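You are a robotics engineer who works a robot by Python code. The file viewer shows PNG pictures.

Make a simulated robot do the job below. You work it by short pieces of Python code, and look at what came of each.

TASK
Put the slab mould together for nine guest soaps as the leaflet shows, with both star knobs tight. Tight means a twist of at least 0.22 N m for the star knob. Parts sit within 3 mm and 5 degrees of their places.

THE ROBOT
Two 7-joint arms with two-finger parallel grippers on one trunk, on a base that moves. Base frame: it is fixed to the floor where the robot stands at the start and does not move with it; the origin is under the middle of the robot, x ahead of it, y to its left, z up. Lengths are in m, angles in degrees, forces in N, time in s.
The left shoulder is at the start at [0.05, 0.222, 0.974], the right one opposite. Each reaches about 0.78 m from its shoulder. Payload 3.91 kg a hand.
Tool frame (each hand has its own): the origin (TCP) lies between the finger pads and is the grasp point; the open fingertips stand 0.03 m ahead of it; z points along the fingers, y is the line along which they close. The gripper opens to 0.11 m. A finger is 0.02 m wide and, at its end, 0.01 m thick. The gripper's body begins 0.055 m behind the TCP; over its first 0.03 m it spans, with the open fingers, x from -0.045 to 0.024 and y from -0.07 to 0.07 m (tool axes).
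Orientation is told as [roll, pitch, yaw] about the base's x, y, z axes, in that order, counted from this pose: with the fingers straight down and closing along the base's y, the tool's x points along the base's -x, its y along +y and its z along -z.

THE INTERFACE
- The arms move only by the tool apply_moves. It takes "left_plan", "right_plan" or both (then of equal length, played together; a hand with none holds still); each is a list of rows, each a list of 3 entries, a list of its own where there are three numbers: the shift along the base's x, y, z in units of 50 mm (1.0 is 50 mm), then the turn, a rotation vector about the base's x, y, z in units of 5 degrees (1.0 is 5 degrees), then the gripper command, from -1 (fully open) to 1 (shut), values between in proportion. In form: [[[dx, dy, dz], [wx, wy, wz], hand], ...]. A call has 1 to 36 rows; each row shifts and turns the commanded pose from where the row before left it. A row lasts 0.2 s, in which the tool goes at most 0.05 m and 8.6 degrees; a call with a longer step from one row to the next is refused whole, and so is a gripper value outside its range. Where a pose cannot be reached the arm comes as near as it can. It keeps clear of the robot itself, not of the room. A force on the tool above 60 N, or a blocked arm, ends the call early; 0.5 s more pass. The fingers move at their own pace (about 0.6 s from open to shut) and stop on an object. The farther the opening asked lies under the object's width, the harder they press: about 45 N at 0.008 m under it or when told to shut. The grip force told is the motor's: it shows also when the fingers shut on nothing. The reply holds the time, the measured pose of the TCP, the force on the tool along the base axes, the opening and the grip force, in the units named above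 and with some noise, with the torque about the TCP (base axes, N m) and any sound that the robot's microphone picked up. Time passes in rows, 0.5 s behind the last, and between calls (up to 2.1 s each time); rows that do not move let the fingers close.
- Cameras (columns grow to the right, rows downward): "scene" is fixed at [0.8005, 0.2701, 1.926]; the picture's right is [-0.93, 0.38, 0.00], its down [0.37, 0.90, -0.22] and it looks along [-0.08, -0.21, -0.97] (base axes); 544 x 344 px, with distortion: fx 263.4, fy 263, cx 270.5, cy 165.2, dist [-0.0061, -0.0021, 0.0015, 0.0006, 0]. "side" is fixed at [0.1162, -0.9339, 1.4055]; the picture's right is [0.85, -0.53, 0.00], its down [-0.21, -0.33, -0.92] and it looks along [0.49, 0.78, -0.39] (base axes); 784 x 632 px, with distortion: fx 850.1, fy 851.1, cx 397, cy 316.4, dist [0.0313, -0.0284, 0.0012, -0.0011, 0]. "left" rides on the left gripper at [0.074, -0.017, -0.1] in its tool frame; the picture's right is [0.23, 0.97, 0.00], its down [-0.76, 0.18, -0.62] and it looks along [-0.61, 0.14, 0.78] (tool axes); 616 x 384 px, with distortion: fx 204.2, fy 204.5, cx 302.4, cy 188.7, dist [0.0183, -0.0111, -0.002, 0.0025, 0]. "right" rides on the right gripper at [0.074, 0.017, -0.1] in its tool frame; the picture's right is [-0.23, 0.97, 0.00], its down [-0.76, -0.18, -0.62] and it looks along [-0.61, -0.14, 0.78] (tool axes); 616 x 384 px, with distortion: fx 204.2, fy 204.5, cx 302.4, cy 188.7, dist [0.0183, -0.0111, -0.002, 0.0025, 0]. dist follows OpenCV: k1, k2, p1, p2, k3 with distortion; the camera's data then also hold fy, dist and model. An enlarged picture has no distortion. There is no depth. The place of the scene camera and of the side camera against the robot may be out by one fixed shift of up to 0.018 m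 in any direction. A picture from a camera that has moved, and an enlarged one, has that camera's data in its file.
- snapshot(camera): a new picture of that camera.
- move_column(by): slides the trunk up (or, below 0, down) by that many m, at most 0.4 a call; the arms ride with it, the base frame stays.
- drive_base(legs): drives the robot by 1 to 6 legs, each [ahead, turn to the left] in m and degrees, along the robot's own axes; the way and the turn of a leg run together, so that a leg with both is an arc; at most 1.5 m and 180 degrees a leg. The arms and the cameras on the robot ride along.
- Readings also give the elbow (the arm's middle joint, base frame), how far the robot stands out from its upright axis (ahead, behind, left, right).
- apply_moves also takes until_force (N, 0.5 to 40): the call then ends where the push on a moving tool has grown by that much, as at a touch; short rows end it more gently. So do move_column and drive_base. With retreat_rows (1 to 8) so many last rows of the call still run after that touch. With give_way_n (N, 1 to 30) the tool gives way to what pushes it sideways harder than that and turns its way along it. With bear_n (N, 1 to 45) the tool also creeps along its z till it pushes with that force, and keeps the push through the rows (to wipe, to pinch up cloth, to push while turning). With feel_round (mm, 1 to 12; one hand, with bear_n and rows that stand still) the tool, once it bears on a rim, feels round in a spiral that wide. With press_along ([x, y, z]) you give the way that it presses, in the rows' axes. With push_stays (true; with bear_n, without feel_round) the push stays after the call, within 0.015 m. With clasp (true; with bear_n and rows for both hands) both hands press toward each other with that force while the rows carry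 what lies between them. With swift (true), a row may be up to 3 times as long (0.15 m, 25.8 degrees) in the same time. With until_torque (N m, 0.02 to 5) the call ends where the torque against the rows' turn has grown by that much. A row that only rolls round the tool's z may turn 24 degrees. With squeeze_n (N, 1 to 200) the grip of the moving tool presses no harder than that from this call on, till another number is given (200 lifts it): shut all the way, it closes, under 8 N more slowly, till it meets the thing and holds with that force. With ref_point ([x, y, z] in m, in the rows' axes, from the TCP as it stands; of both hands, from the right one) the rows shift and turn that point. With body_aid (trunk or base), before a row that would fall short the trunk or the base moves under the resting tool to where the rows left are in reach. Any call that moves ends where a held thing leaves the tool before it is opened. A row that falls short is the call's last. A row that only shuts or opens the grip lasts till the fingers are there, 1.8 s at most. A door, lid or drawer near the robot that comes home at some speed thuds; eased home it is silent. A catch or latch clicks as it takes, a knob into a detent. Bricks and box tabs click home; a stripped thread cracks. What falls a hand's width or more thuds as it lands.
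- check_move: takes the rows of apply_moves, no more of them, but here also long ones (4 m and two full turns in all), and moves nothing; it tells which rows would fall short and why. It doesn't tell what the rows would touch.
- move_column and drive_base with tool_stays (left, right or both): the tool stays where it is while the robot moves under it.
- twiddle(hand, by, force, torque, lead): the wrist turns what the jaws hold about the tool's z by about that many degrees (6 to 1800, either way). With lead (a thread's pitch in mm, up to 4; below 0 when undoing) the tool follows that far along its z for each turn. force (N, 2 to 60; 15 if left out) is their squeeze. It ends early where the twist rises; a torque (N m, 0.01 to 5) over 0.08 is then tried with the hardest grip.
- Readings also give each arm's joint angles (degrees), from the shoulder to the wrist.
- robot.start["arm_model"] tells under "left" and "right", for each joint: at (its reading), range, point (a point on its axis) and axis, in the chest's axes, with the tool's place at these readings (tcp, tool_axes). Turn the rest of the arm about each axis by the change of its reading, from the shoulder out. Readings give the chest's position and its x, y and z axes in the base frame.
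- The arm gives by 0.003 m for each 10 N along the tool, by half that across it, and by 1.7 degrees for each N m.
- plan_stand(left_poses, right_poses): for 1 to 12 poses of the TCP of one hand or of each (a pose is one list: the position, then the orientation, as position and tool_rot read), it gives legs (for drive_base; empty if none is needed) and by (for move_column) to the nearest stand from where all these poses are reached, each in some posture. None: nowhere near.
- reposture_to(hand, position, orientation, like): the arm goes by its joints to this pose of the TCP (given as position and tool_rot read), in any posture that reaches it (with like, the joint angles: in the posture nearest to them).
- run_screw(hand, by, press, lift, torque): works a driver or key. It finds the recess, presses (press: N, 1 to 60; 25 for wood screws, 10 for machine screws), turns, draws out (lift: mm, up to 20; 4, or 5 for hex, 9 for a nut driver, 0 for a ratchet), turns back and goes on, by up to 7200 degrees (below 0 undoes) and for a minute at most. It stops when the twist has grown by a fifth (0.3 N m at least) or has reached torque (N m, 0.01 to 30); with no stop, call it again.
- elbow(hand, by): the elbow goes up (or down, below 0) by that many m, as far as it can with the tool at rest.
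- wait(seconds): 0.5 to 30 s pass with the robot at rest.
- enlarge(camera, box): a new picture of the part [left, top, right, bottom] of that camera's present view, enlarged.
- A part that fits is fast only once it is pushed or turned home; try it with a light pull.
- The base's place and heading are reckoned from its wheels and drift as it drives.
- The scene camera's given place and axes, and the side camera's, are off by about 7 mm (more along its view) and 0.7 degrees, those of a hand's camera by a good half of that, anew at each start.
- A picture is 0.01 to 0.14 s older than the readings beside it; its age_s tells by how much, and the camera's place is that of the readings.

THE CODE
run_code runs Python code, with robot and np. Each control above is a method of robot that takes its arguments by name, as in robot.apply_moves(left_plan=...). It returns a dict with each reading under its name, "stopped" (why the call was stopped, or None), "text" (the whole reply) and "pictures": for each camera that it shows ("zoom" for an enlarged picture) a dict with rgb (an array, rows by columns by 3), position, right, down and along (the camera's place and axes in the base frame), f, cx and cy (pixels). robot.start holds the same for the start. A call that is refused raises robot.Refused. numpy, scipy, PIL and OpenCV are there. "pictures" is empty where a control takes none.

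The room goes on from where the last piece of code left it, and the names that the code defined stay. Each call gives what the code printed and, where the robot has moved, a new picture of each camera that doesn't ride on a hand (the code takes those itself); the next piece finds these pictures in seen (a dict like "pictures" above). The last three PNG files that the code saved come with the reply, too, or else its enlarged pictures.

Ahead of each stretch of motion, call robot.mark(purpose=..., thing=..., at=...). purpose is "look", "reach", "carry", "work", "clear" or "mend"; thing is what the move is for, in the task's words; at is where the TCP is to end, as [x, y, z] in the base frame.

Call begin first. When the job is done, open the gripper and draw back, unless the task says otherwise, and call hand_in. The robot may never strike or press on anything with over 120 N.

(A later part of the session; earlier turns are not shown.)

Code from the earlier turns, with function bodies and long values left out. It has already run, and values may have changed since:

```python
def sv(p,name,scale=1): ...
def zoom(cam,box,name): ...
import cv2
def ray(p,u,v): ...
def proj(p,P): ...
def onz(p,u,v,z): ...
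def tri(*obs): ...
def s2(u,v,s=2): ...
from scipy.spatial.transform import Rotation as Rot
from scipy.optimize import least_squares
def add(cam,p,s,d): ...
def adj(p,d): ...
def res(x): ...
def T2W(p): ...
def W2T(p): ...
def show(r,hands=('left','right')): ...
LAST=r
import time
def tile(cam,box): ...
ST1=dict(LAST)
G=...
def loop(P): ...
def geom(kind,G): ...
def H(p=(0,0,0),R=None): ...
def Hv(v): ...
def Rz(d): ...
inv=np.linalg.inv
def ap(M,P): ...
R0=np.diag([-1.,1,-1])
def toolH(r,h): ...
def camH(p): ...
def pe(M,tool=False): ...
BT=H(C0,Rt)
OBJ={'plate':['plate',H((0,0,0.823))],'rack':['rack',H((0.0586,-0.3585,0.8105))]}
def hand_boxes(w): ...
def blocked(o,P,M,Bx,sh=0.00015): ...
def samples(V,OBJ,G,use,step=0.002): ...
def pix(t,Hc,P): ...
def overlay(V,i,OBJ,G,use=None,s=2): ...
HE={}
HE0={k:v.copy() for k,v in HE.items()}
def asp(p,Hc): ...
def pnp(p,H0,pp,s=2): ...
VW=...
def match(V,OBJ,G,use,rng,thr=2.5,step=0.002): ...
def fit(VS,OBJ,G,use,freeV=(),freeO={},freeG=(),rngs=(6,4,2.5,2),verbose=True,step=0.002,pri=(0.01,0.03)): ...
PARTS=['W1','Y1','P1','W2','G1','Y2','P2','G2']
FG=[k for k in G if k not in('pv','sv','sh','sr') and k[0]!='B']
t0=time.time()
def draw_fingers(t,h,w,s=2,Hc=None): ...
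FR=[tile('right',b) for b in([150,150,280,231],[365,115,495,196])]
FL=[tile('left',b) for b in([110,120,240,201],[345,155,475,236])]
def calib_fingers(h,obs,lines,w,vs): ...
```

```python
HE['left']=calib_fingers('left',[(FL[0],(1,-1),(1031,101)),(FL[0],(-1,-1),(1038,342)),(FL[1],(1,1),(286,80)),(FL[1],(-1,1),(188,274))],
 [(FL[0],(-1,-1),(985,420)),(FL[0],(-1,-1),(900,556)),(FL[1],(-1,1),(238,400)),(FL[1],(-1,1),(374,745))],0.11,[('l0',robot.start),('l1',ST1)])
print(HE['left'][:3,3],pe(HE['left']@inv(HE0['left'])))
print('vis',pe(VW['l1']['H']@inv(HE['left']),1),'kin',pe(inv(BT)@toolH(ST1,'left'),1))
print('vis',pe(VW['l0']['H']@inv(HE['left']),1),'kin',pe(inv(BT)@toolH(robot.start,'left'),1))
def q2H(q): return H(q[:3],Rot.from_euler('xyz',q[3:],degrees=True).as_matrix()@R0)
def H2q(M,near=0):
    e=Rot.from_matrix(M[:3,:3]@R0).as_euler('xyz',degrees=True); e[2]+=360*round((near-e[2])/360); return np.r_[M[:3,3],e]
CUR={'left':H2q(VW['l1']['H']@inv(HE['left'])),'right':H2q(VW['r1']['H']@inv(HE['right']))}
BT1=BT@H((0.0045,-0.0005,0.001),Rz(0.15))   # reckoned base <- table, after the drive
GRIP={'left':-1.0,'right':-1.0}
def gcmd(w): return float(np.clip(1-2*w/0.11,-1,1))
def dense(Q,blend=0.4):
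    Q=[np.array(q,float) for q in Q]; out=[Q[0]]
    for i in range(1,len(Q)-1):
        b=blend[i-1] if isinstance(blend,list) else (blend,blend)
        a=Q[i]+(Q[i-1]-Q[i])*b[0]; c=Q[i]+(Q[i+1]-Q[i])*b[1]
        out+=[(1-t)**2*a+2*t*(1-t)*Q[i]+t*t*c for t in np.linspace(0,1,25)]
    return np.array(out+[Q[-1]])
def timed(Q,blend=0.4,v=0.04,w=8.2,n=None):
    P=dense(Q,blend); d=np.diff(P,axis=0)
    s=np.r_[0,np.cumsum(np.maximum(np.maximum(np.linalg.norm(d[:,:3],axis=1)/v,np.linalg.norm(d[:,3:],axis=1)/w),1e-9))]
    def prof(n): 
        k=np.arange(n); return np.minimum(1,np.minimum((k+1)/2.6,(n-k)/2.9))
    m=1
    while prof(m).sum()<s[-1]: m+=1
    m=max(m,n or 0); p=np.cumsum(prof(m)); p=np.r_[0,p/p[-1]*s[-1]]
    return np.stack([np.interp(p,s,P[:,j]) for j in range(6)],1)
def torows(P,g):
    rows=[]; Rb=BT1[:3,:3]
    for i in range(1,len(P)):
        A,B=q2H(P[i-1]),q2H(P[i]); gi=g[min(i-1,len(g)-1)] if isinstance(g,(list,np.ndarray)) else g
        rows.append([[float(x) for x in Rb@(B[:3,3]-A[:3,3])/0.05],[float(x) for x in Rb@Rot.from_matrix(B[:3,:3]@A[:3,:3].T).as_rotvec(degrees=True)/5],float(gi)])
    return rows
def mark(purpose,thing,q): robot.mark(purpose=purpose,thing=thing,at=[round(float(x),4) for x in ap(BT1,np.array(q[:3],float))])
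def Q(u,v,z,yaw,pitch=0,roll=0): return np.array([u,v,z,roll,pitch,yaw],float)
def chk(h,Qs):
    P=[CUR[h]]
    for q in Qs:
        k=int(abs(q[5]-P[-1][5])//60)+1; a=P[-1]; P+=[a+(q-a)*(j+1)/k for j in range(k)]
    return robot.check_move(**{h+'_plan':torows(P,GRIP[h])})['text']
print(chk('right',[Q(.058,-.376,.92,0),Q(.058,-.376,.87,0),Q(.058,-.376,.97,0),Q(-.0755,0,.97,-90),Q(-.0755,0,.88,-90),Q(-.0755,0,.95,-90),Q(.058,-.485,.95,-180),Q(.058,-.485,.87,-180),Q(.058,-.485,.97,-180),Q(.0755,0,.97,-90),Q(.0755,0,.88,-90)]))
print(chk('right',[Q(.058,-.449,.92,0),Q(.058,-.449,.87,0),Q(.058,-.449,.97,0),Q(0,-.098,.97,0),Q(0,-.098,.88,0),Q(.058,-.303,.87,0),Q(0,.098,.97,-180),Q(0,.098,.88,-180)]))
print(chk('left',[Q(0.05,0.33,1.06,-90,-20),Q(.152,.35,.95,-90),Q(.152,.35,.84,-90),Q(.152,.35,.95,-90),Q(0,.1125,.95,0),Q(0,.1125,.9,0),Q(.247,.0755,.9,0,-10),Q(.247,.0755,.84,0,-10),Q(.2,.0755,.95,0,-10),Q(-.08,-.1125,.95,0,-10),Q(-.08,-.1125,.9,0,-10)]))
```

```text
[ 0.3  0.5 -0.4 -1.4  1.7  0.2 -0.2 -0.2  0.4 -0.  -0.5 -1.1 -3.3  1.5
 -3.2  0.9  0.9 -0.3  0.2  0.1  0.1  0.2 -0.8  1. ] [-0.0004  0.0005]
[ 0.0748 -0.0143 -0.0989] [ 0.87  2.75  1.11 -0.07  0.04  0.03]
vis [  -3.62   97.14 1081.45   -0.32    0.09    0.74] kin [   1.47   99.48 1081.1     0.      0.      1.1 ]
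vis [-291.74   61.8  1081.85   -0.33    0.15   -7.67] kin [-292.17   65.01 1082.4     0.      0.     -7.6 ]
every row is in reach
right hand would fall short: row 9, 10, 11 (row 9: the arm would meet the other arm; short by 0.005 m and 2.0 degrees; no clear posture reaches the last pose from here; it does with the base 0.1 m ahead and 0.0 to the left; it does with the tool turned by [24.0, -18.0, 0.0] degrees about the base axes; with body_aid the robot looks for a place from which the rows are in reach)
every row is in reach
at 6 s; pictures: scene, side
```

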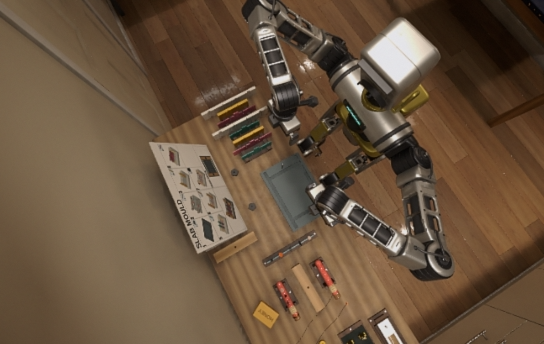

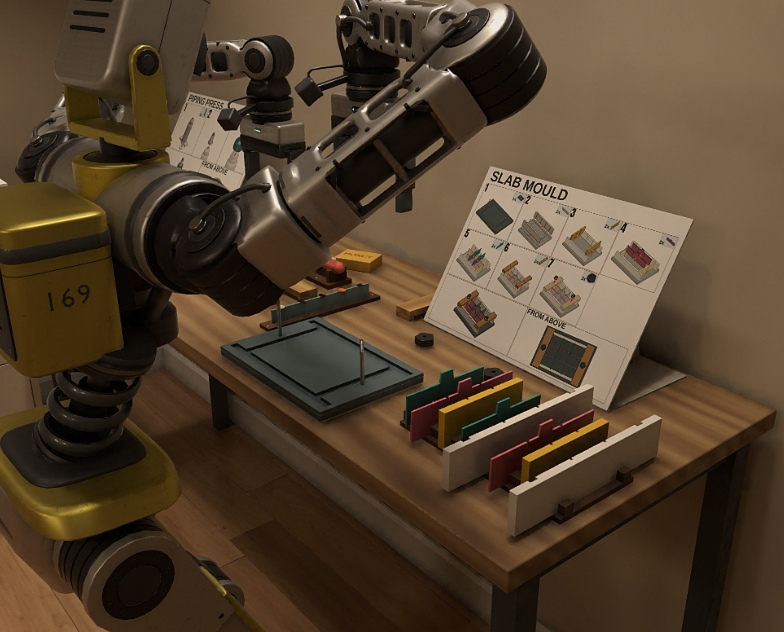

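```python
LOG=[]
def play(plans,**kw):
    global LAST
    n=max(len(P) for P,g in plans.values())-1; rows={}
    for h,(P,g) in plans.items():
        P=np.array(P); P=np.vstack([P]+[P[-1:]]*(n+1-len(P))); rows[h]=torows(P,g)
    for i in range(0,n,36):
        r=robot.apply_moves(**{h+'_plan':v[i:i+36] for h,v in rows.items()},**kw)
        if r['stopped']: break
    LAST=r; LOG.append(r)
    for h,(P,g) in plans.items():
        GRIP[h]=rows[h][-1][2]
        CUR[h]=np.array(P[-1],float) if not r['stopped'] else kin(h,P[-1][5])
    extra=[l for l in r['text'].split('\n') if not l.startswith(('left_','right_','time_s','trunk tr','robot x','stands','chest'))]
    print('t',r['time_s'],'stopped',r['stopped'],extra,'chest',r['chest position'])
    for h in plans: print(' ',h,'kin',fq(kin(h,CUR[h][5])),'F',(BT1[:3,:3].T@r[h+'_contact_force']).round(1),'M',(BT1[:3,:3].T@r[h+'_moment']).round(2),'w',r[h+'_gripper_width'],r[h+'_grasp_force'],'J',r[h+'_joint angles'])
    return r
def fq(q): return np.r_[np.array(q[:3])*1000,q[3:]].round(2)
def kin(h,near=0): return H2q(inv(BT1)@toolH(LAST,h),near)
qr=Q(.0589,-.3761,.913,-0.39); ql=Q(0.05,0.33,1.06,-90,-20)
mark('reach','long wall',qr)
Pl=timed([CUR['left'],ql]); Pr=timed([CUR['right'],qr+[0,0,.06,0,0,0],qr],blend=[(0.4,0.8)],n=len(Pl)-1)
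r=play({'right':(Pr,gcmd(0.026)),'left':(Pl,-1)})
print(r['pictures'].keys())
sv(robot.snapshot(camera='right')['pictures']['right'],'a.png',2);sv(robot.snapshot(camera='left')['pictures']['left'],'b.png',2)
```

```text
t 8.8 stopped None ["left joints allow a turn about the tool's z of: [90.0, -250.0]", "right joints allow a turn about the tool's z of: [300.0, -40.0]"] chest [0.317, 0.0219, 1.1431]
  right kin [  58.03 -375.05  912.7     0.2     0.2    -0.65] F [0.1 0.1 0. ] M [ 0.01 -0.03 -0.04] w 0.0257 0.2 J [107.5, 60.8, -119.1, 109.8, -86.2, 74.3, -132.4]
  left kin [  49.77  332.53 1059.3     0.4   -20.3   -89.95] F [ 0.4  0.  -1. ] M [-0.01  0.03  0.01] w 0.1102 0.1 J [109.4, 76.8, -95.6, 84.8, 113.6, -99.9, -78.3]
dict_keys([])
at 9 s; pictures: scene, side, a.png, b.png
```

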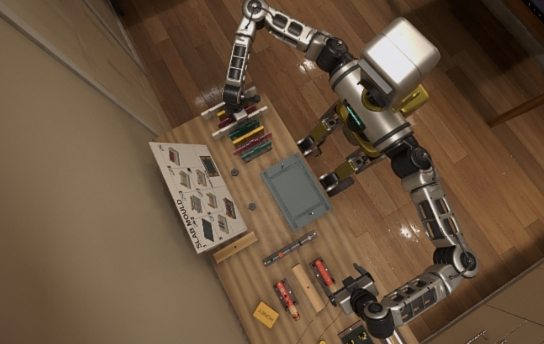

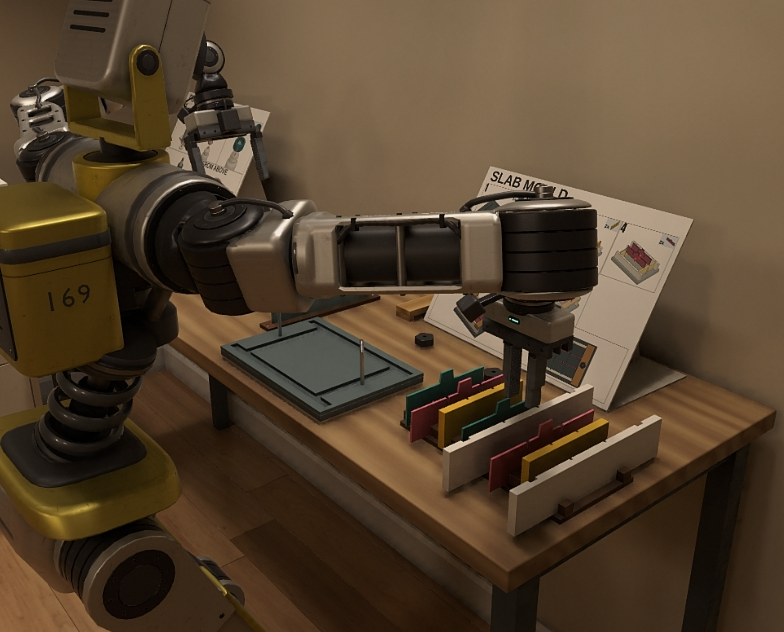

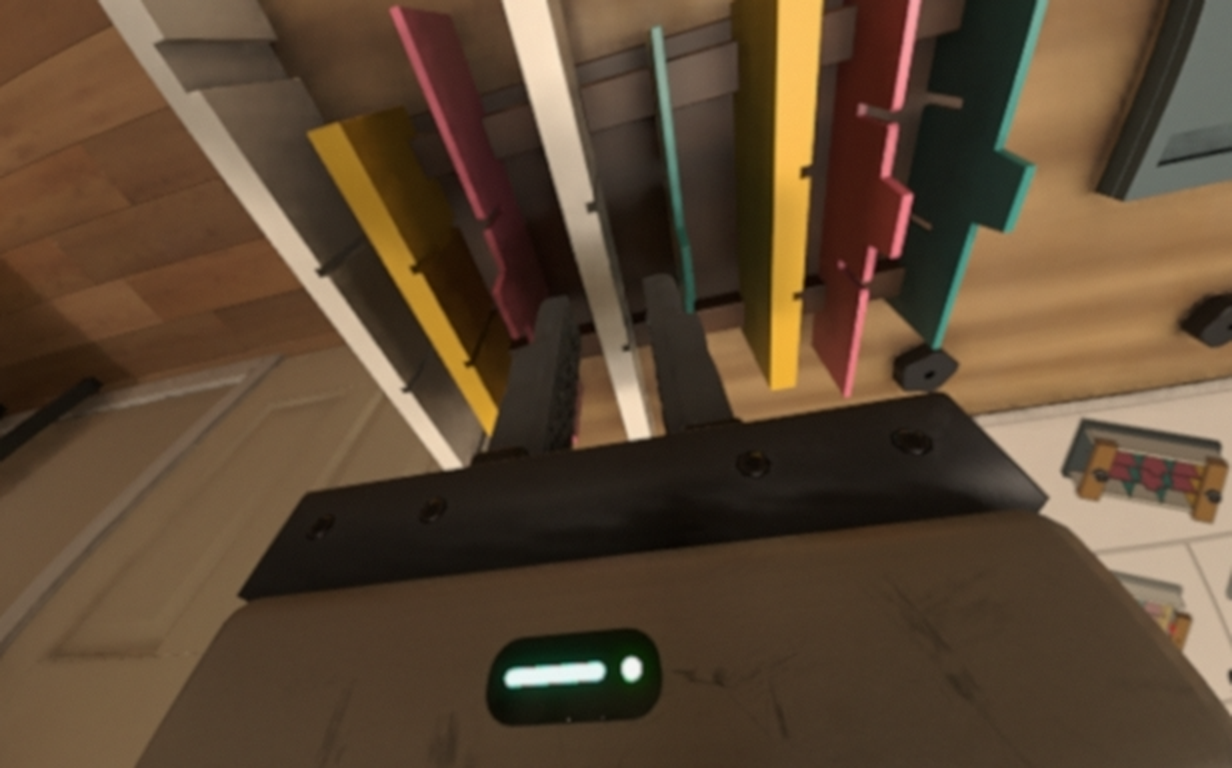

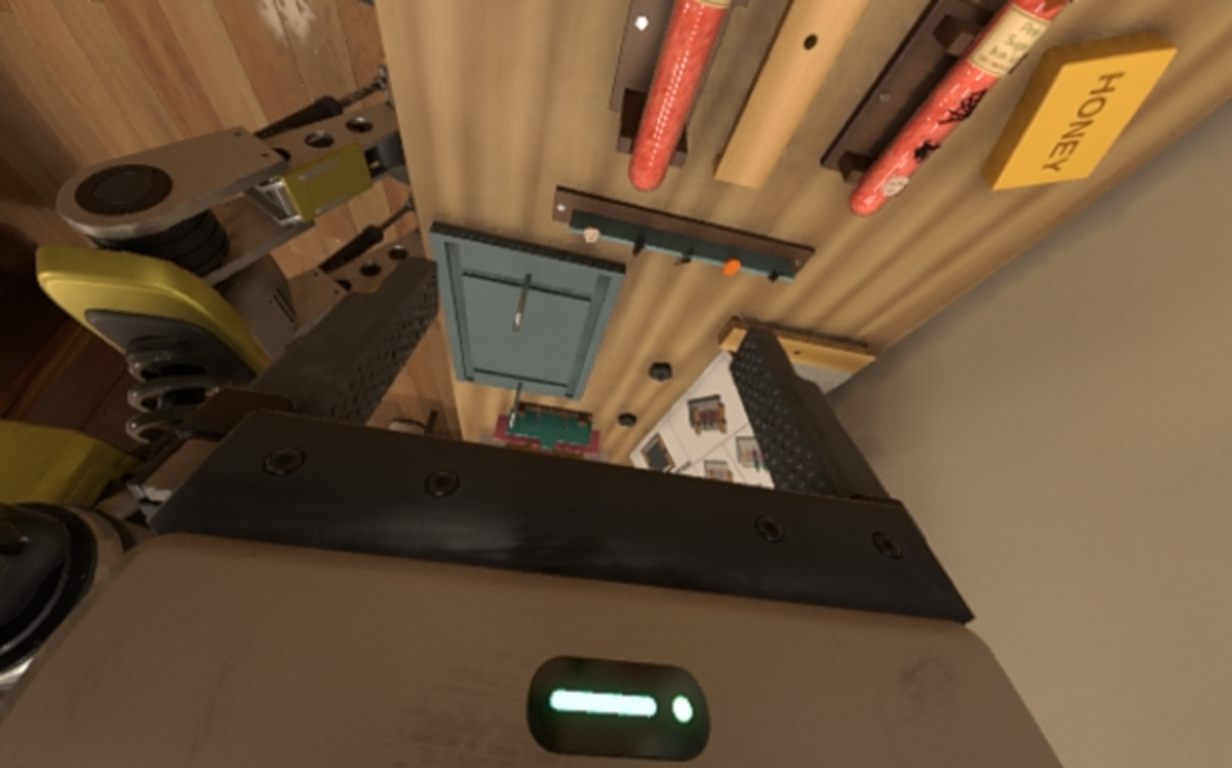

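```python
def undist(p):
    K=np.array([[p['f'],0,p['cx']],[0,p['fy'],p['cy']],[0,0,1]]); K2=K.copy(); K2[1,1]=p['f']
    return dict(rgb=cv2.undistort(p['rgb'],K,np.array(p['dist']),None,K2),f=p['f'],cx=p['cx'],cy=p['cy'])
BOXES=[[x,y,x+206,y+128] for y in(0,110) for x in(20,205,390)]
def look(h,use,freeO={},rng0=(5,3,2),verbose=True,H0=None):
    p=robot.snapshot(camera=h)['pictures'][h]
    V=dict(tiles=[undist(p)],H=q2H(CUR[h])@HE[h] if H0 is None else H0,hand=h,w=LAST[h+'_gripper_width'])
    fit({'c':V},OBJ,G,[u for u in use if u not in freeO],freeV=['c'],rngs=rng0,verbose=False)
    V['full']=V['tiles'][0]; V['tiles']=[tile(h,b) for b in BOXES]
    sd=fit({'c':V},OBJ,G,use,freeV=['c'],freeO=freeO,rngs=(5,3,2),verbose=verbose)
    q=H2q(V['H']@inv(HE[h]),CUR[h][5]); V['q']=q; V['cmd']=CUR[h].copy(); V['kin']=kin(h,CUR[h][5])
    print('vis',fq(q),'minus expected',fq(q-CUR[h])); CUR[h]=q; VLOG.append(V)
    return V
VLOG=[]
def ovfull(V,use=None): return overlay(dict(V,tiles=[V['full']]),0,OBJ,G,use)
V=look('right',['plate']+PARTS); VW['r2']=V
sv(overlay(V,1,OBJ,G),'a.png')
t=tile('right',[240,125,370,206]); sv(draw_fingers(t,'right',0.0257),'b.png'); FR.append(t)
LBOX=[[205,95,335,176],[205,135,335,216]]
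p=robot.snapshot(camera='left')['pictures']['left']
VL=dict(tiles=[undist(p)],H=q2H(CUR['left'])@HE['left'],hand='left',w=0.11)
fit({'c':VL},OBJ,G,['plate','G2'],freeV=['c'],rngs=(4,3,2))
VL['tiles']=[tile('left',b) for b in LBOX]
fit({'c':VL},OBJ,G,['plate','G2'],freeV=['c'],rngs=(8,5,3,2)); print(fq(H2q(VL['H']@inv(HE['left']))))
sv(overlay(VL,0,OBJ,G),'c.png')
```

```text
c plate:78/0.11 W1:427/0.15 Y1:298/0.13 P1:218/0.18 W2:245/0.20 G1:131/0.24 Y2:248/0.22 P2:241/0.21 G2:231/0.23
vis [  58.53 -371.9   916.63    0.16    0.13   -0.45] minus expected [-0.37  4.2   3.63  0.16  0.13 -0.06]
c plate:239/0.07
c plate:1831/0.09 G2:33/0.15
[  49.17  325.42 1060.56    0.14  -20.07  -90.14]
at 9 s; pictures: a.png, b.png, c.png
```

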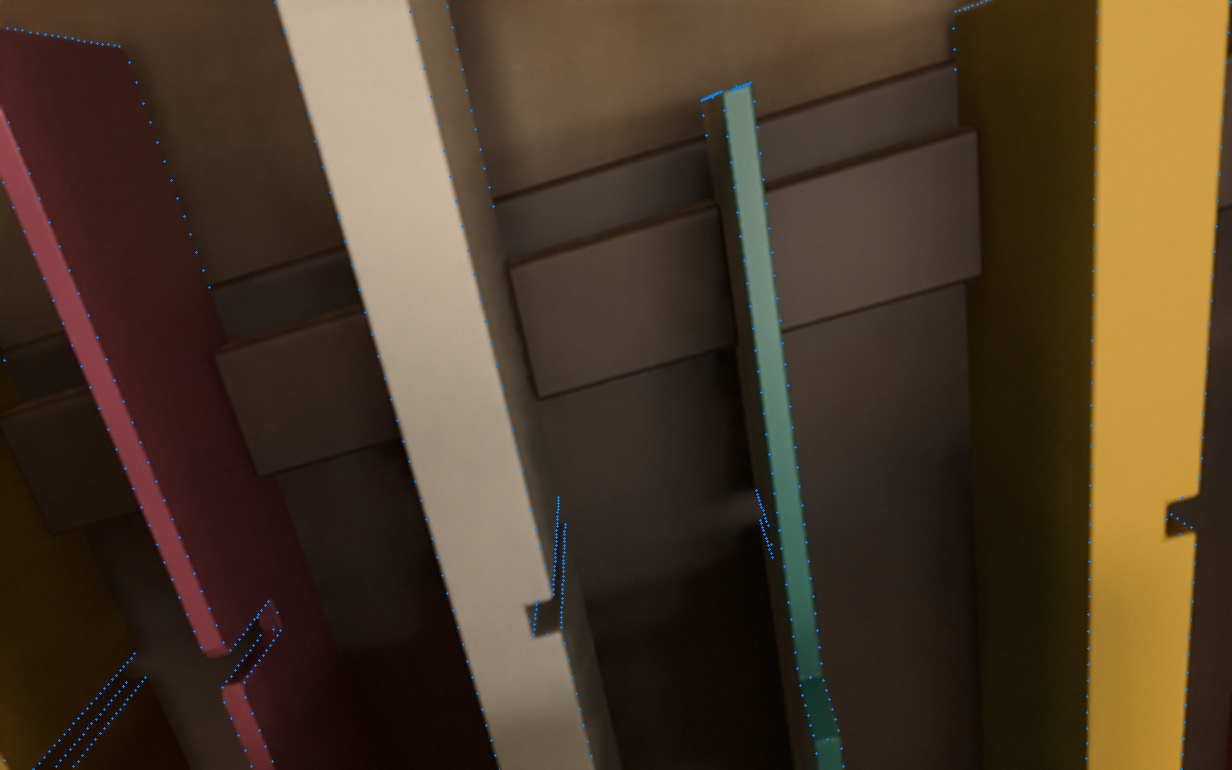

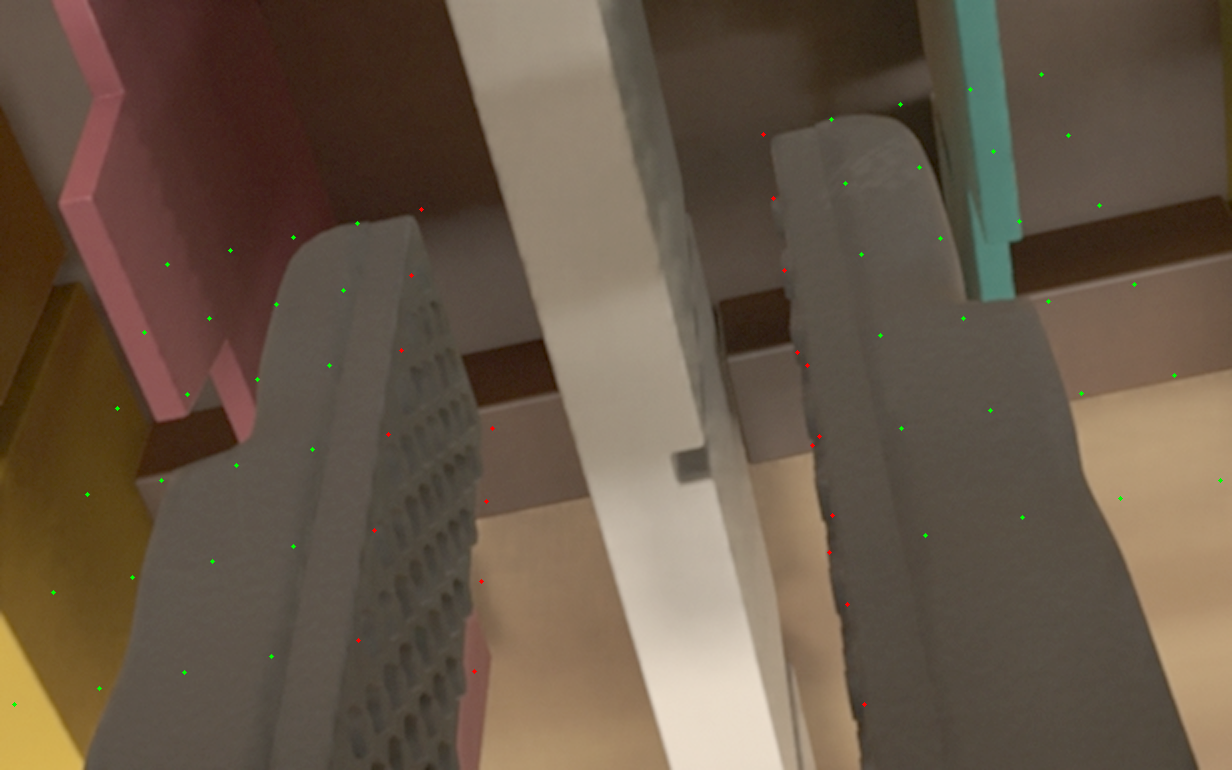

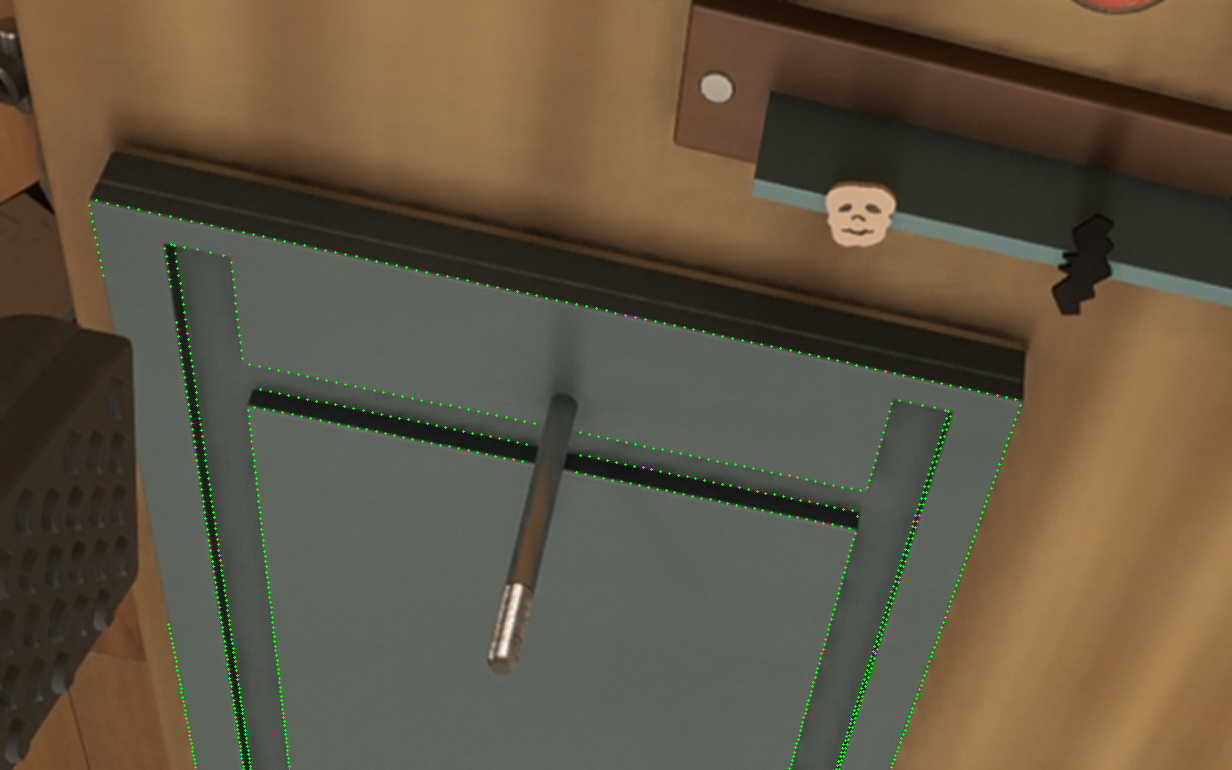

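```python
def rescale(s):
    c=np.array([0,0,0.823]); done=set()
    for k in G: G[k]*=s
    for v in OBJ.values(): v[1]=v[1].copy(); v[1][:3,3]=c+(v[1][:3,3]-c)*s
    for V in list(VW.values())+[VL]+VLOG:
        if id(V) in done: continue
        done.add(id(V)); V['H']=V['H'].copy(); V['H'][:3,3]=c+(V['H'][:3,3]-c)*s
KD=[('left',VW['l1'],toolH(ST1,'left')),('right',VW['r1'],toolH(ST1,'right')),('left',VL,toolH(LAST,'left')),('right',VW['r2'],toolH(LAST,'right'))]
def fitscale(KD):
    def res(x):
        r=[];c=np.array([0,0,0.823])
        for h,V,T in KD:
            M=V['H'].copy(); M[:3,3]=c+(M[:3,3]-c)*(1+x[4])
            E=inv(T)@BT1@H(x[:3],Rz(x[3]))@M@inv(HE[h]); r+=list(E[:3,3]/0.0006)+list(Rot.from_matrix(E[:3,:3]).as_rotvec(degrees=True)/0.2)
        return np.array(r)
    s=least_squares(res,np.zeros(5),x_scale=[.001,.001,.001,.1,.001]); print(s.x,s.fun.reshape(-1,6).round(1)); return s.x
x=fitscale(KD)
SC=1+x[4]; rescale(SC); BT1=BT1@H(x[:3],Rz(x[3]))
CUR['right']=H2q(VW['r2']['H']@inv(HE['right'])); CUR['left']=H2q(VL['H']@inv(HE['left']),-90)
print(fq(CUR['right']),fq(kin('right')),fq(CUR['left']),fq(kin('left')))
print({k:round(float(v)*1000,2) for k,v in G.items()})
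for n in PARTS: print(n,pe(OBJ[n][1]))
```

```text
[ 0.0004  0.0014 -0.006  -0.0481  0.0135] [[ 2.4 -0.5 -0.3  1.6  0.4  1.3]
 [-1.   1.   0.2  0.3 -0.8 -0.3]
 [ 0.4  0.8  1.   1.7  1.2  1.1]
 [-0.6 -0.5 -1.   0.2 -0.4 -0.8]]
[  58.35 -376.7   919.25    0.16    0.13   -0.45] [  57.98 -376.4   918.68    0.2     0.2    -0.6 ] [  49.64  331.2  1064.67    0.14  -20.07  -90.14] [  49.13  331.17 1065.28    0.4   -20.3   -89.9 ]
{'pu': 96.98, 'pv': 142.9, 'gu0': 69.83, 'gu1': 83.16, 'gv': 135.56, 'gv0': 92.39, 'gv1': 105.55, 'gd': 5.54, 'sv': 114.01, 'sh': 73.98, 'sr': 3.04, 'WL': 134.79, 'Wt': 6.0, 'Wh': 55.52, 'Ww0': 92.43, 'Ww1': 105.39, 'Wwd': 4.47, 'Wn0': 29.5, 'Wn1': 33.49, 'Wnd': 3.45, 'YL': 74.23, 'Yt': 5.99, 'Yh': 55.66, 'Yn0': 21.99, 'Yn1': 26.0, 'Ynd': 3.49, 'PL': 95.93, 'Dt': 1.51, 'Dh': 47.75, 'Ps0': 29.41, 'Ps1': 33.62, 'GL': 73.37, 'Gs0': 21.87, 'Gs1': 26.15, 'tb': 12.89, 'tt': 10.93, 'th': 16.01, 'sd': 23.28, 'BL': 93.44, 'Bw': 19.46, 'Bh': 12.16, 'Bl': 8.11, 'Bi': 83.1}
W1 [  58.22 -491.89  810.6     0.03    0.     -0.2 ]
Y1 [  58.34 -455.01  810.46   -0.14   -0.     -0.2 ]
P1 [  58.6  -417.91  810.5     1.97    0.01   -0.21]
W2 [  59.69 -381.16  810.6    -0.03   -0.     -0.39]
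G1 [  58.78 -343.92  810.53    1.92    0.01   -0.24]
Y2 [  58.8  -306.91  810.47   -0.07   -0.     -0.22]
P2 [  59.02 -269.86  810.52    2.      0.01   -0.23]
G2 [  59.09 -232.79  810.51    2.09    0.01   -0.23]
at 9 s; pictures: none, as the robot has not moved
```

```python
def grasp_q(n,yaw,dz):
    M=OBJ[n][1]; k=OBJ[n][0]; top=G[k+'h'] if k in 'WY' else G['Dh']+G['th']
    c=ap(M,[0,0,top-0.01 if k in 'WY' else 0.010]); z=ap(M,[0,0,top])[2]
    return Q(c[0],c[1],z+dz,yaw+pe(M)[5])
def grasp(h,q,thing,**kw):
    mark('reach',thing,q)
    mid=q.copy(); mid[2]=q[2]+0.6*(CUR[h][2]-q[2])
    P=timed([CUR[h],mid,q],v=0.018); n=len(P)-1
    P=np.vstack([P,P[-1:],P[-1:]])
    return play({h:(P,[GRIP[h]]*(n+1)+[1.0])},**kw)
q=grasp_q('W2',0,0.008); print(fq(q))
grasp('right',q,'long wall')
V=look('right',['plate']+PARTS,freeO={'W2':range(6)})
print('W2',pe(OBJ['W2'][1]),'in hand',pe(H((0,0,0),R0)@inv(q2H(CUR['right']))@OBJ['W2'][1]))
sv(ovfull(V),'a.png')
```

```text
[  59.69 -381.13  874.11    0.      0.     -0.39]
t 10.5 stopped None ["right joints allow a turn about the tool's z of: [300.0, -40.0]"] chest [0.3175, 0.021, 1.1434]
  right kin [  60.14 -381.34  875.48    0.1    -0.2    -0.4 ] F [-0.   0.6  0. ] M [0.01 0.05 0.  ] w 0.011 45.1 J [102.9, 59.2, -122.5, 107.6, -90.2, 67.6, -132.1]
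c W1:273/0.25 Y1:263/0.19 P1:217/0.17 W2:136/0.11 G1:155/0.27 Y2:113/0.13 P2:161/0.20 G2:128/0.22
vis [  60.39 -380.84  874.33   -0.11   -0.24   -0.41] minus expected [ 0.7   0.29  0.22 -0.11 -0.24 -0.02]
W2 [  58.22 -381.21  809.91    0.09    0.04   -0.36] in hand [ -2.44  -0.26 -64.42   0.2    0.28   0.05]
at 11 s; pictures: scene, side, a.png
```

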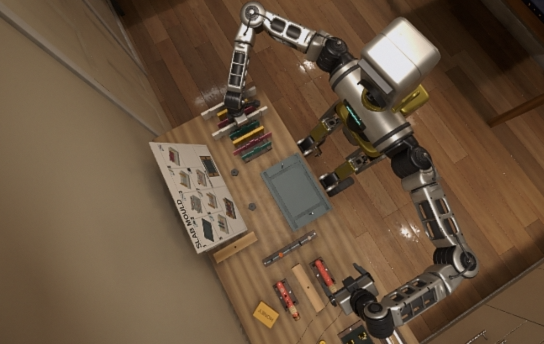

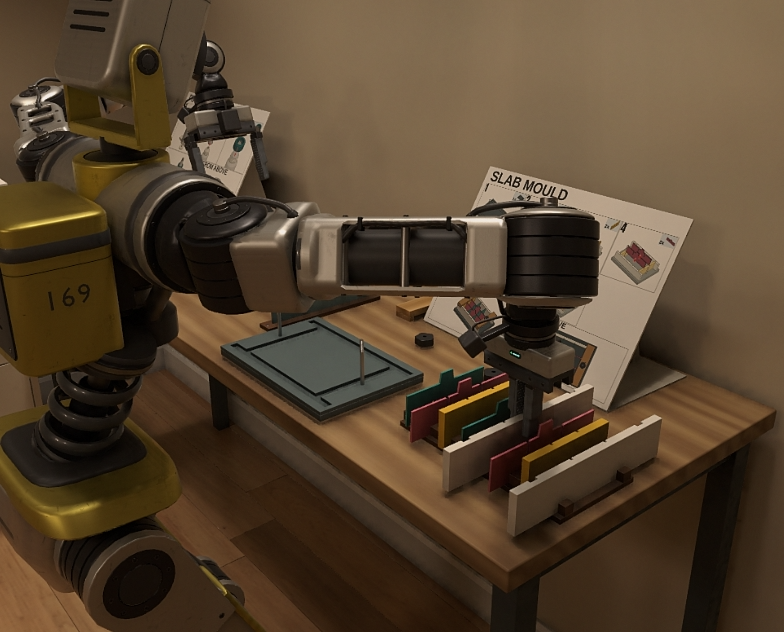

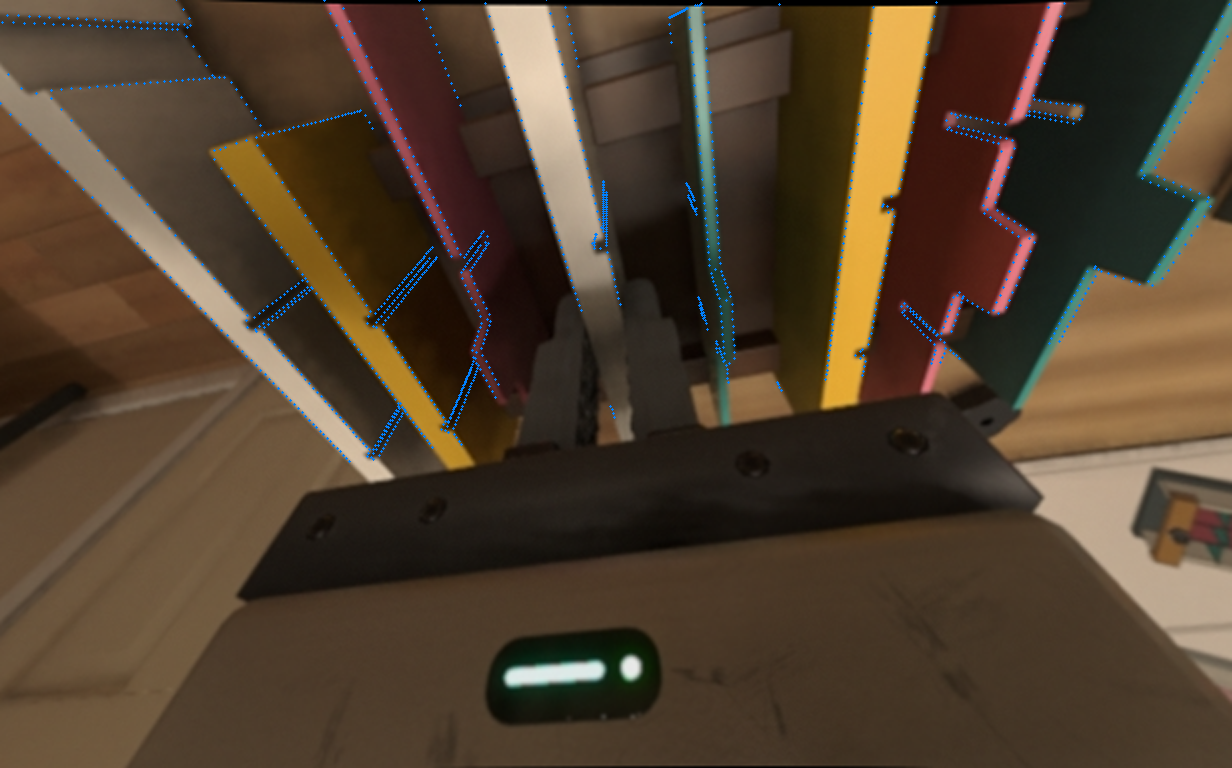

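```python
OBJ['W2'][1]=H((0.05969,-0.38116,0.8106),Rz(-0.39))
fit({'c':V},OBJ,G,['plate']+PARTS,freeV=['c'],freeO={'W2':(0,1,3,5)},rngs=(4,2.5,2))
CUR['right']=H2q(V['H']@inv(HE['right']))
INH={}
def sethold(h,n): INH[h]=(n,inv(q2H(CUR[h]))@OBJ[n][1]); print(n,pe(OBJ[n][1]),'in hand',pe(H((0,0,0),R0)@INH[h][1]))
sethold('right','W2')
ZG=0.823-G['gd']; UW=(G['gu0']+G['gu1'])/2; VY=(G['gv0']+G['gv1'])/2
GOAL={'W2':H((-UW,0,ZG),Rz(-90)),'W1':H((UW,0,ZG),Rz(90))}
def goal_q(h,dz,near): return H2q(H((0,0,dz))@GOAL[INH[h][0]]@inv(INH[h][1]),near)
def upd(h): OBJ[INH[h][0]][1]=q2H(CUR[h])@INH[h][1]
def carry_path(h,q,z0,ztop,z1):
    a=CUR[h].copy(); a[2]=ztop; b=q.copy(); b[2]=ztop
    L=np.linalg.norm(b[:2]-a[:2]); f=min(0.45,0.06/L)
    return timed([CUR[h],a,b,q],blend=[((ztop-z0)/(ztop-CUR[h][2]),f),(f,(ztop-z1)/(ztop-q[2]))],v=0.035)
q=goal_q('right',0.012,-90); print(fq(q))
P=carry_path('right',q,0.95,0.985,0.93); print(len(P))
print(robot.check_move(right_plan=torows(P,1))['text'])
mark('carry','long wall',goal_q('right',0,-90))
play({'right':(P,1)}); upd('right')
sv(robot.snapshot(camera='right')['pictures']['right'],'a.png',2)
```

```text
c W1:273/0.26 Y1:263/0.19 P1:217/0.18 W2:134/0.22 G1:155/0.27 Y2:113/0.13 P2:161/0.19 G2:128/0.22
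W2 [  57.85 -381.13  810.6     0.04   -0.     -0.34] in hand [ -2.8   -0.18 -63.72   0.15   0.24   0.07]
[-76.14  -2.53 893.19  -0.15  -0.24 -90.07]
19
every row is in reach
t 14.5 stopped None ["right joints allow a turn about the tool's z of: [130.0, -190.0]"] chest [0.3176, 0.0214, 1.1419]
  right kin [-77.42  -3.9  895.08   0.2    0.   -89.9 ] F [-0.2 -0.4 -0.7] M [0.03 0.04 0.01] w 0.011 45.5 J [110.4, -10.5, -117.3, 103.8, -75.2, 56.4, 15.7]
at 14 s; pictures: scene, side, a.png
```

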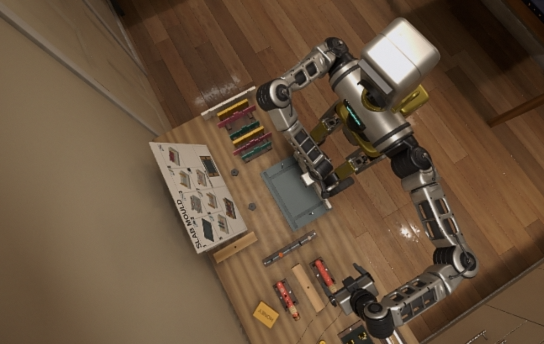

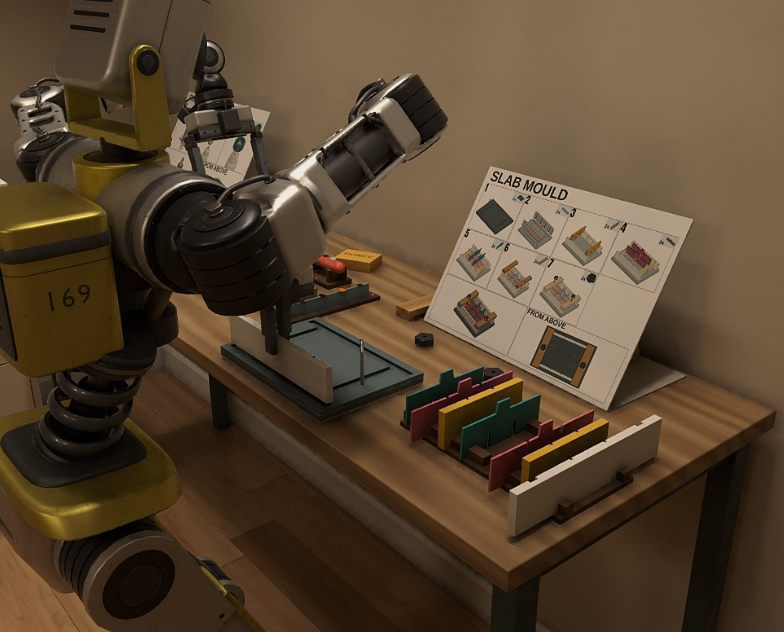

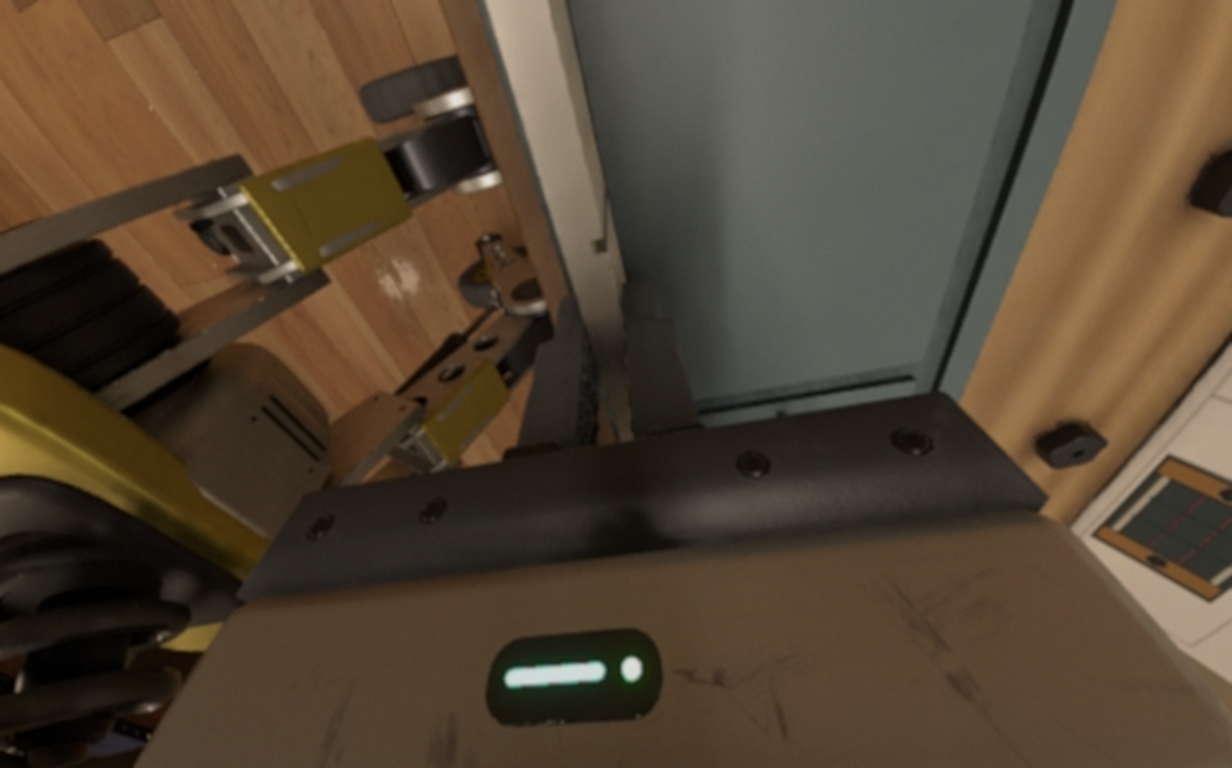

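```python
SBOX=[[215,265,345,371],[300,290,430,396],[260,320,390,426]]
def arm_occ(h):
    T=q2H(CUR[h]); B=np.concatenate([hand_boxes(LAST[h+'_gripper_width']),[[(-0.05,-0.08,-0.13),(0.035,0.08,-0.05)],[(-0.055,-0.055,-0.25),(0.055,0.055,-0.09)],[(0.03,-0.045,-0.15),(0.11,0.045,-0.08)]]])
    e=ap(inv(BT1),LAST[h+'_elbow']); w=ap(T,[0,0,-0.19]); out=[(T,B)]
    sh=ap(inv(BT1),np.array(LAST['chest position'])+np.array([0.05,0.222*(1 if h=='left' else -1),0])@np.array(LAST['chest axes']))
    for a,b,rr in((e,w,0.05),(sh,e,0.06)):
        d=b-a; L=np.linalg.norm(d); z=d/L; x=np.cross(z,[0,0,1]); x/=np.linalg.norm(x)
        out.append((H(a,np.stack([x,np.cross(z,x),z],1)),np.array([[(-rr,-rr,-rr),(rr,rr,L+rr)]])))
    return out
def watch(use,freeO,rngs=(10,6,3.5,2),left=True,verbose=True,extra={},pri=(0.01,0.03)):
    occ=arm_occ('right')+([] if left else arm_occ('left'))
    VS={'side':dict(tiles=[tile('side',b) for b in SBOX],H=VW['side']['H'],occ=occ),'scene':dict(tiles=[tile('scene',[255,145,345,202]),tile('scene',[255,180,345,237])],H=VW['scene']['H'],occ=occ)}
    fv=[]
    if left:
        VS['left']=dict(tiles=[tile('left',b) for b in LBOX],H=VL['H'],hand='left',w=0.11,occ=occ); fv=['left']
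        fit({'left':VS['left']},OBJ,G,[u for u in use if u not in freeO],freeV=fv,rngs=(5,3),verbose=False)
    VS.update(extra)
    sd=fit(VS,OBJ,G,use,freeV=fv+list(extra),freeO=freeO,rngs=rngs,verbose=verbose,pri=pri)
    if left: VL['H']=VS['left']['H']
    for n in freeO: print(n,pe(OBJ[n][1]),('off goal '+str(offgoal(n))) if n in GOAL else '')
    return VS
def offgoal(n):
    M=OBJ[n][1];T=GOAL[n]; return np.r_[(M[:3,3]-T[:3,3])*1000,Rot.from_matrix(M[:3,:3]@T[:3,:3].T).as_rotvec(degrees=True)].round(2)
CUR['right'][:3]=kin('right')[:3]; upd('right')
VS=watch(['plate','W2'],{'W2':range(6)})
sv(overlay(VS['side'],2,OBJ,G),'a.png');sv(overlay(VS['left'],0,OBJ,G),'b.png')
```

```text
side plate:2001/0.18 W2:421/0.29
scene plate:606/0.50 W2:16/0.99
left plate:1338/0.14 W2:371/0.07
W2 [-75.84  -2.38 829.3    0.27   0.18 -89.88] off goal [ 0.65 -2.38 11.85  0.18 -0.27  0.12]
at 14 s; pictures: a.png, b.png
```

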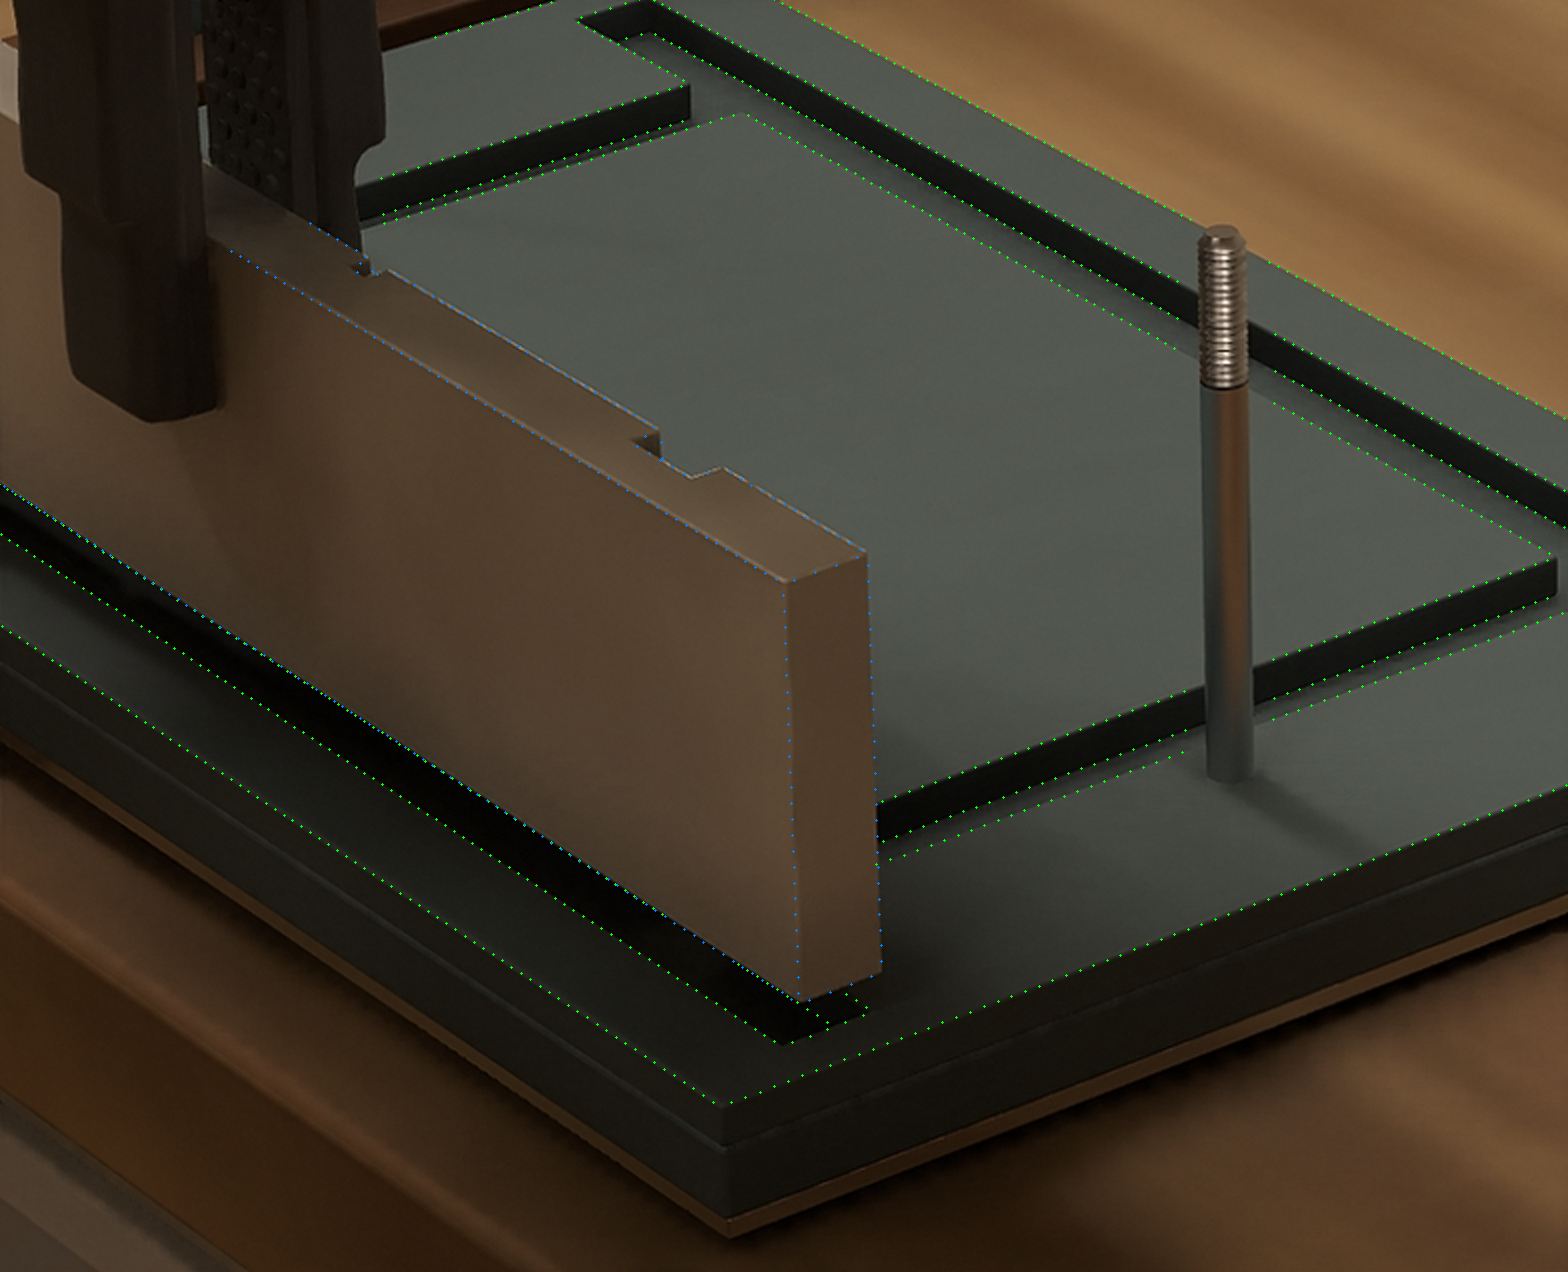

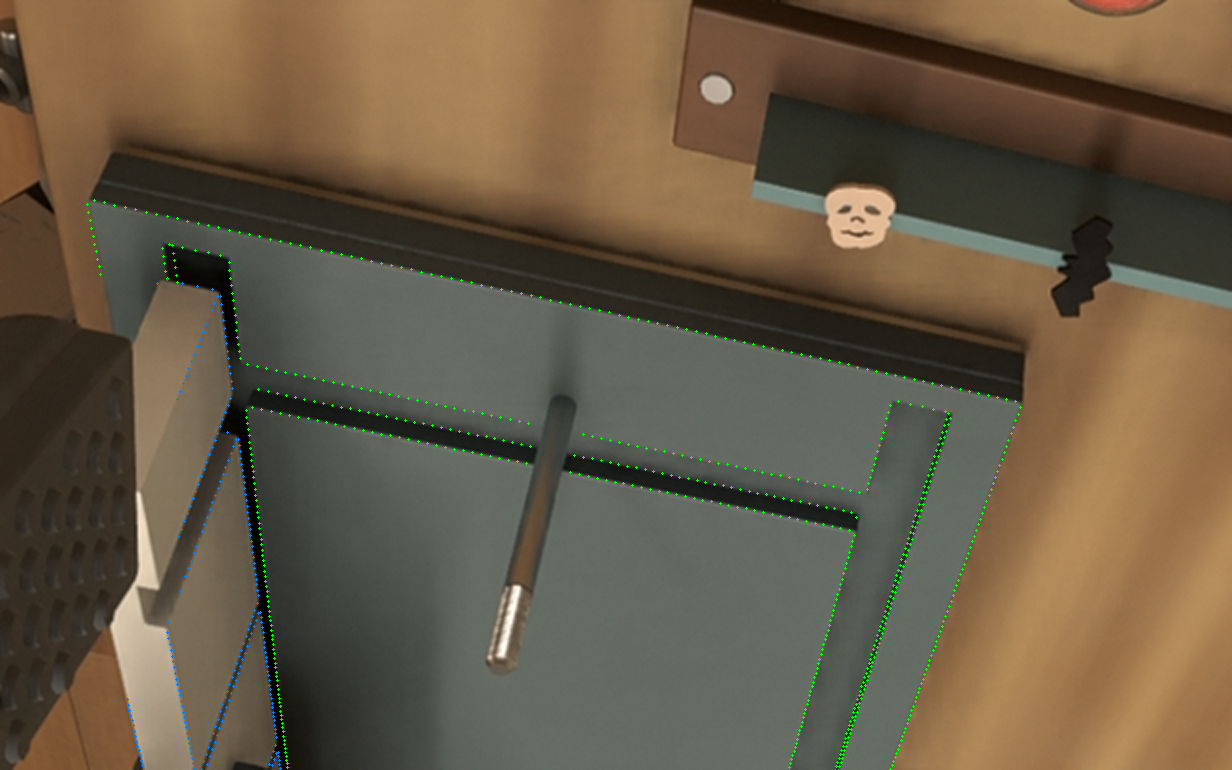

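```python
def align(h,dz,n=3,**kw):
    INH[h]=(INH[h][0],inv(q2H(CUR[h]))@OBJ[INH[h][0]][1])
    q=goal_q(h,dz,CUR[h][5]); r=play({h:(timed([CUR[h],q],n=n,v=0.01),GRIP[h])},**kw); upd(h); return r
align('right',0.0072,n=2)
VS=watch(['plate','W2'],{'W2':range(6)},rngs=(6,3.5,2))
```

```text
t 15.1 stopped None ["right joints allow a turn about the tool's z of: [130.0, -190.0]"] chest [0.3175, 0.0213, 1.1419]
  right kin [-79.25  -1.73 887.18  -0.6   -0.3  -90.  ] F [ 0.2 -1.  -1.2] M [0.   0.01 0.  ] w 0.011 44.9 J [109.4, -11.0, -117.6, 102.9, -74.9, 56.5, 15.2]
side plate:1978/0.18 W2:513/0.27
scene plate:610/0.51 W2:21/1.34
left plate:1332/0.13 W2:360/0.08
W2 [-77.58  -1.12 824.47  -0.33   0.01 -89.87] off goal [-1.09 -1.12  7.01  0.01  0.33  0.13]
at 15 s; pictures: scene, side, 114_zoom.png, 115_zoom.png, 116_zoom.png
```

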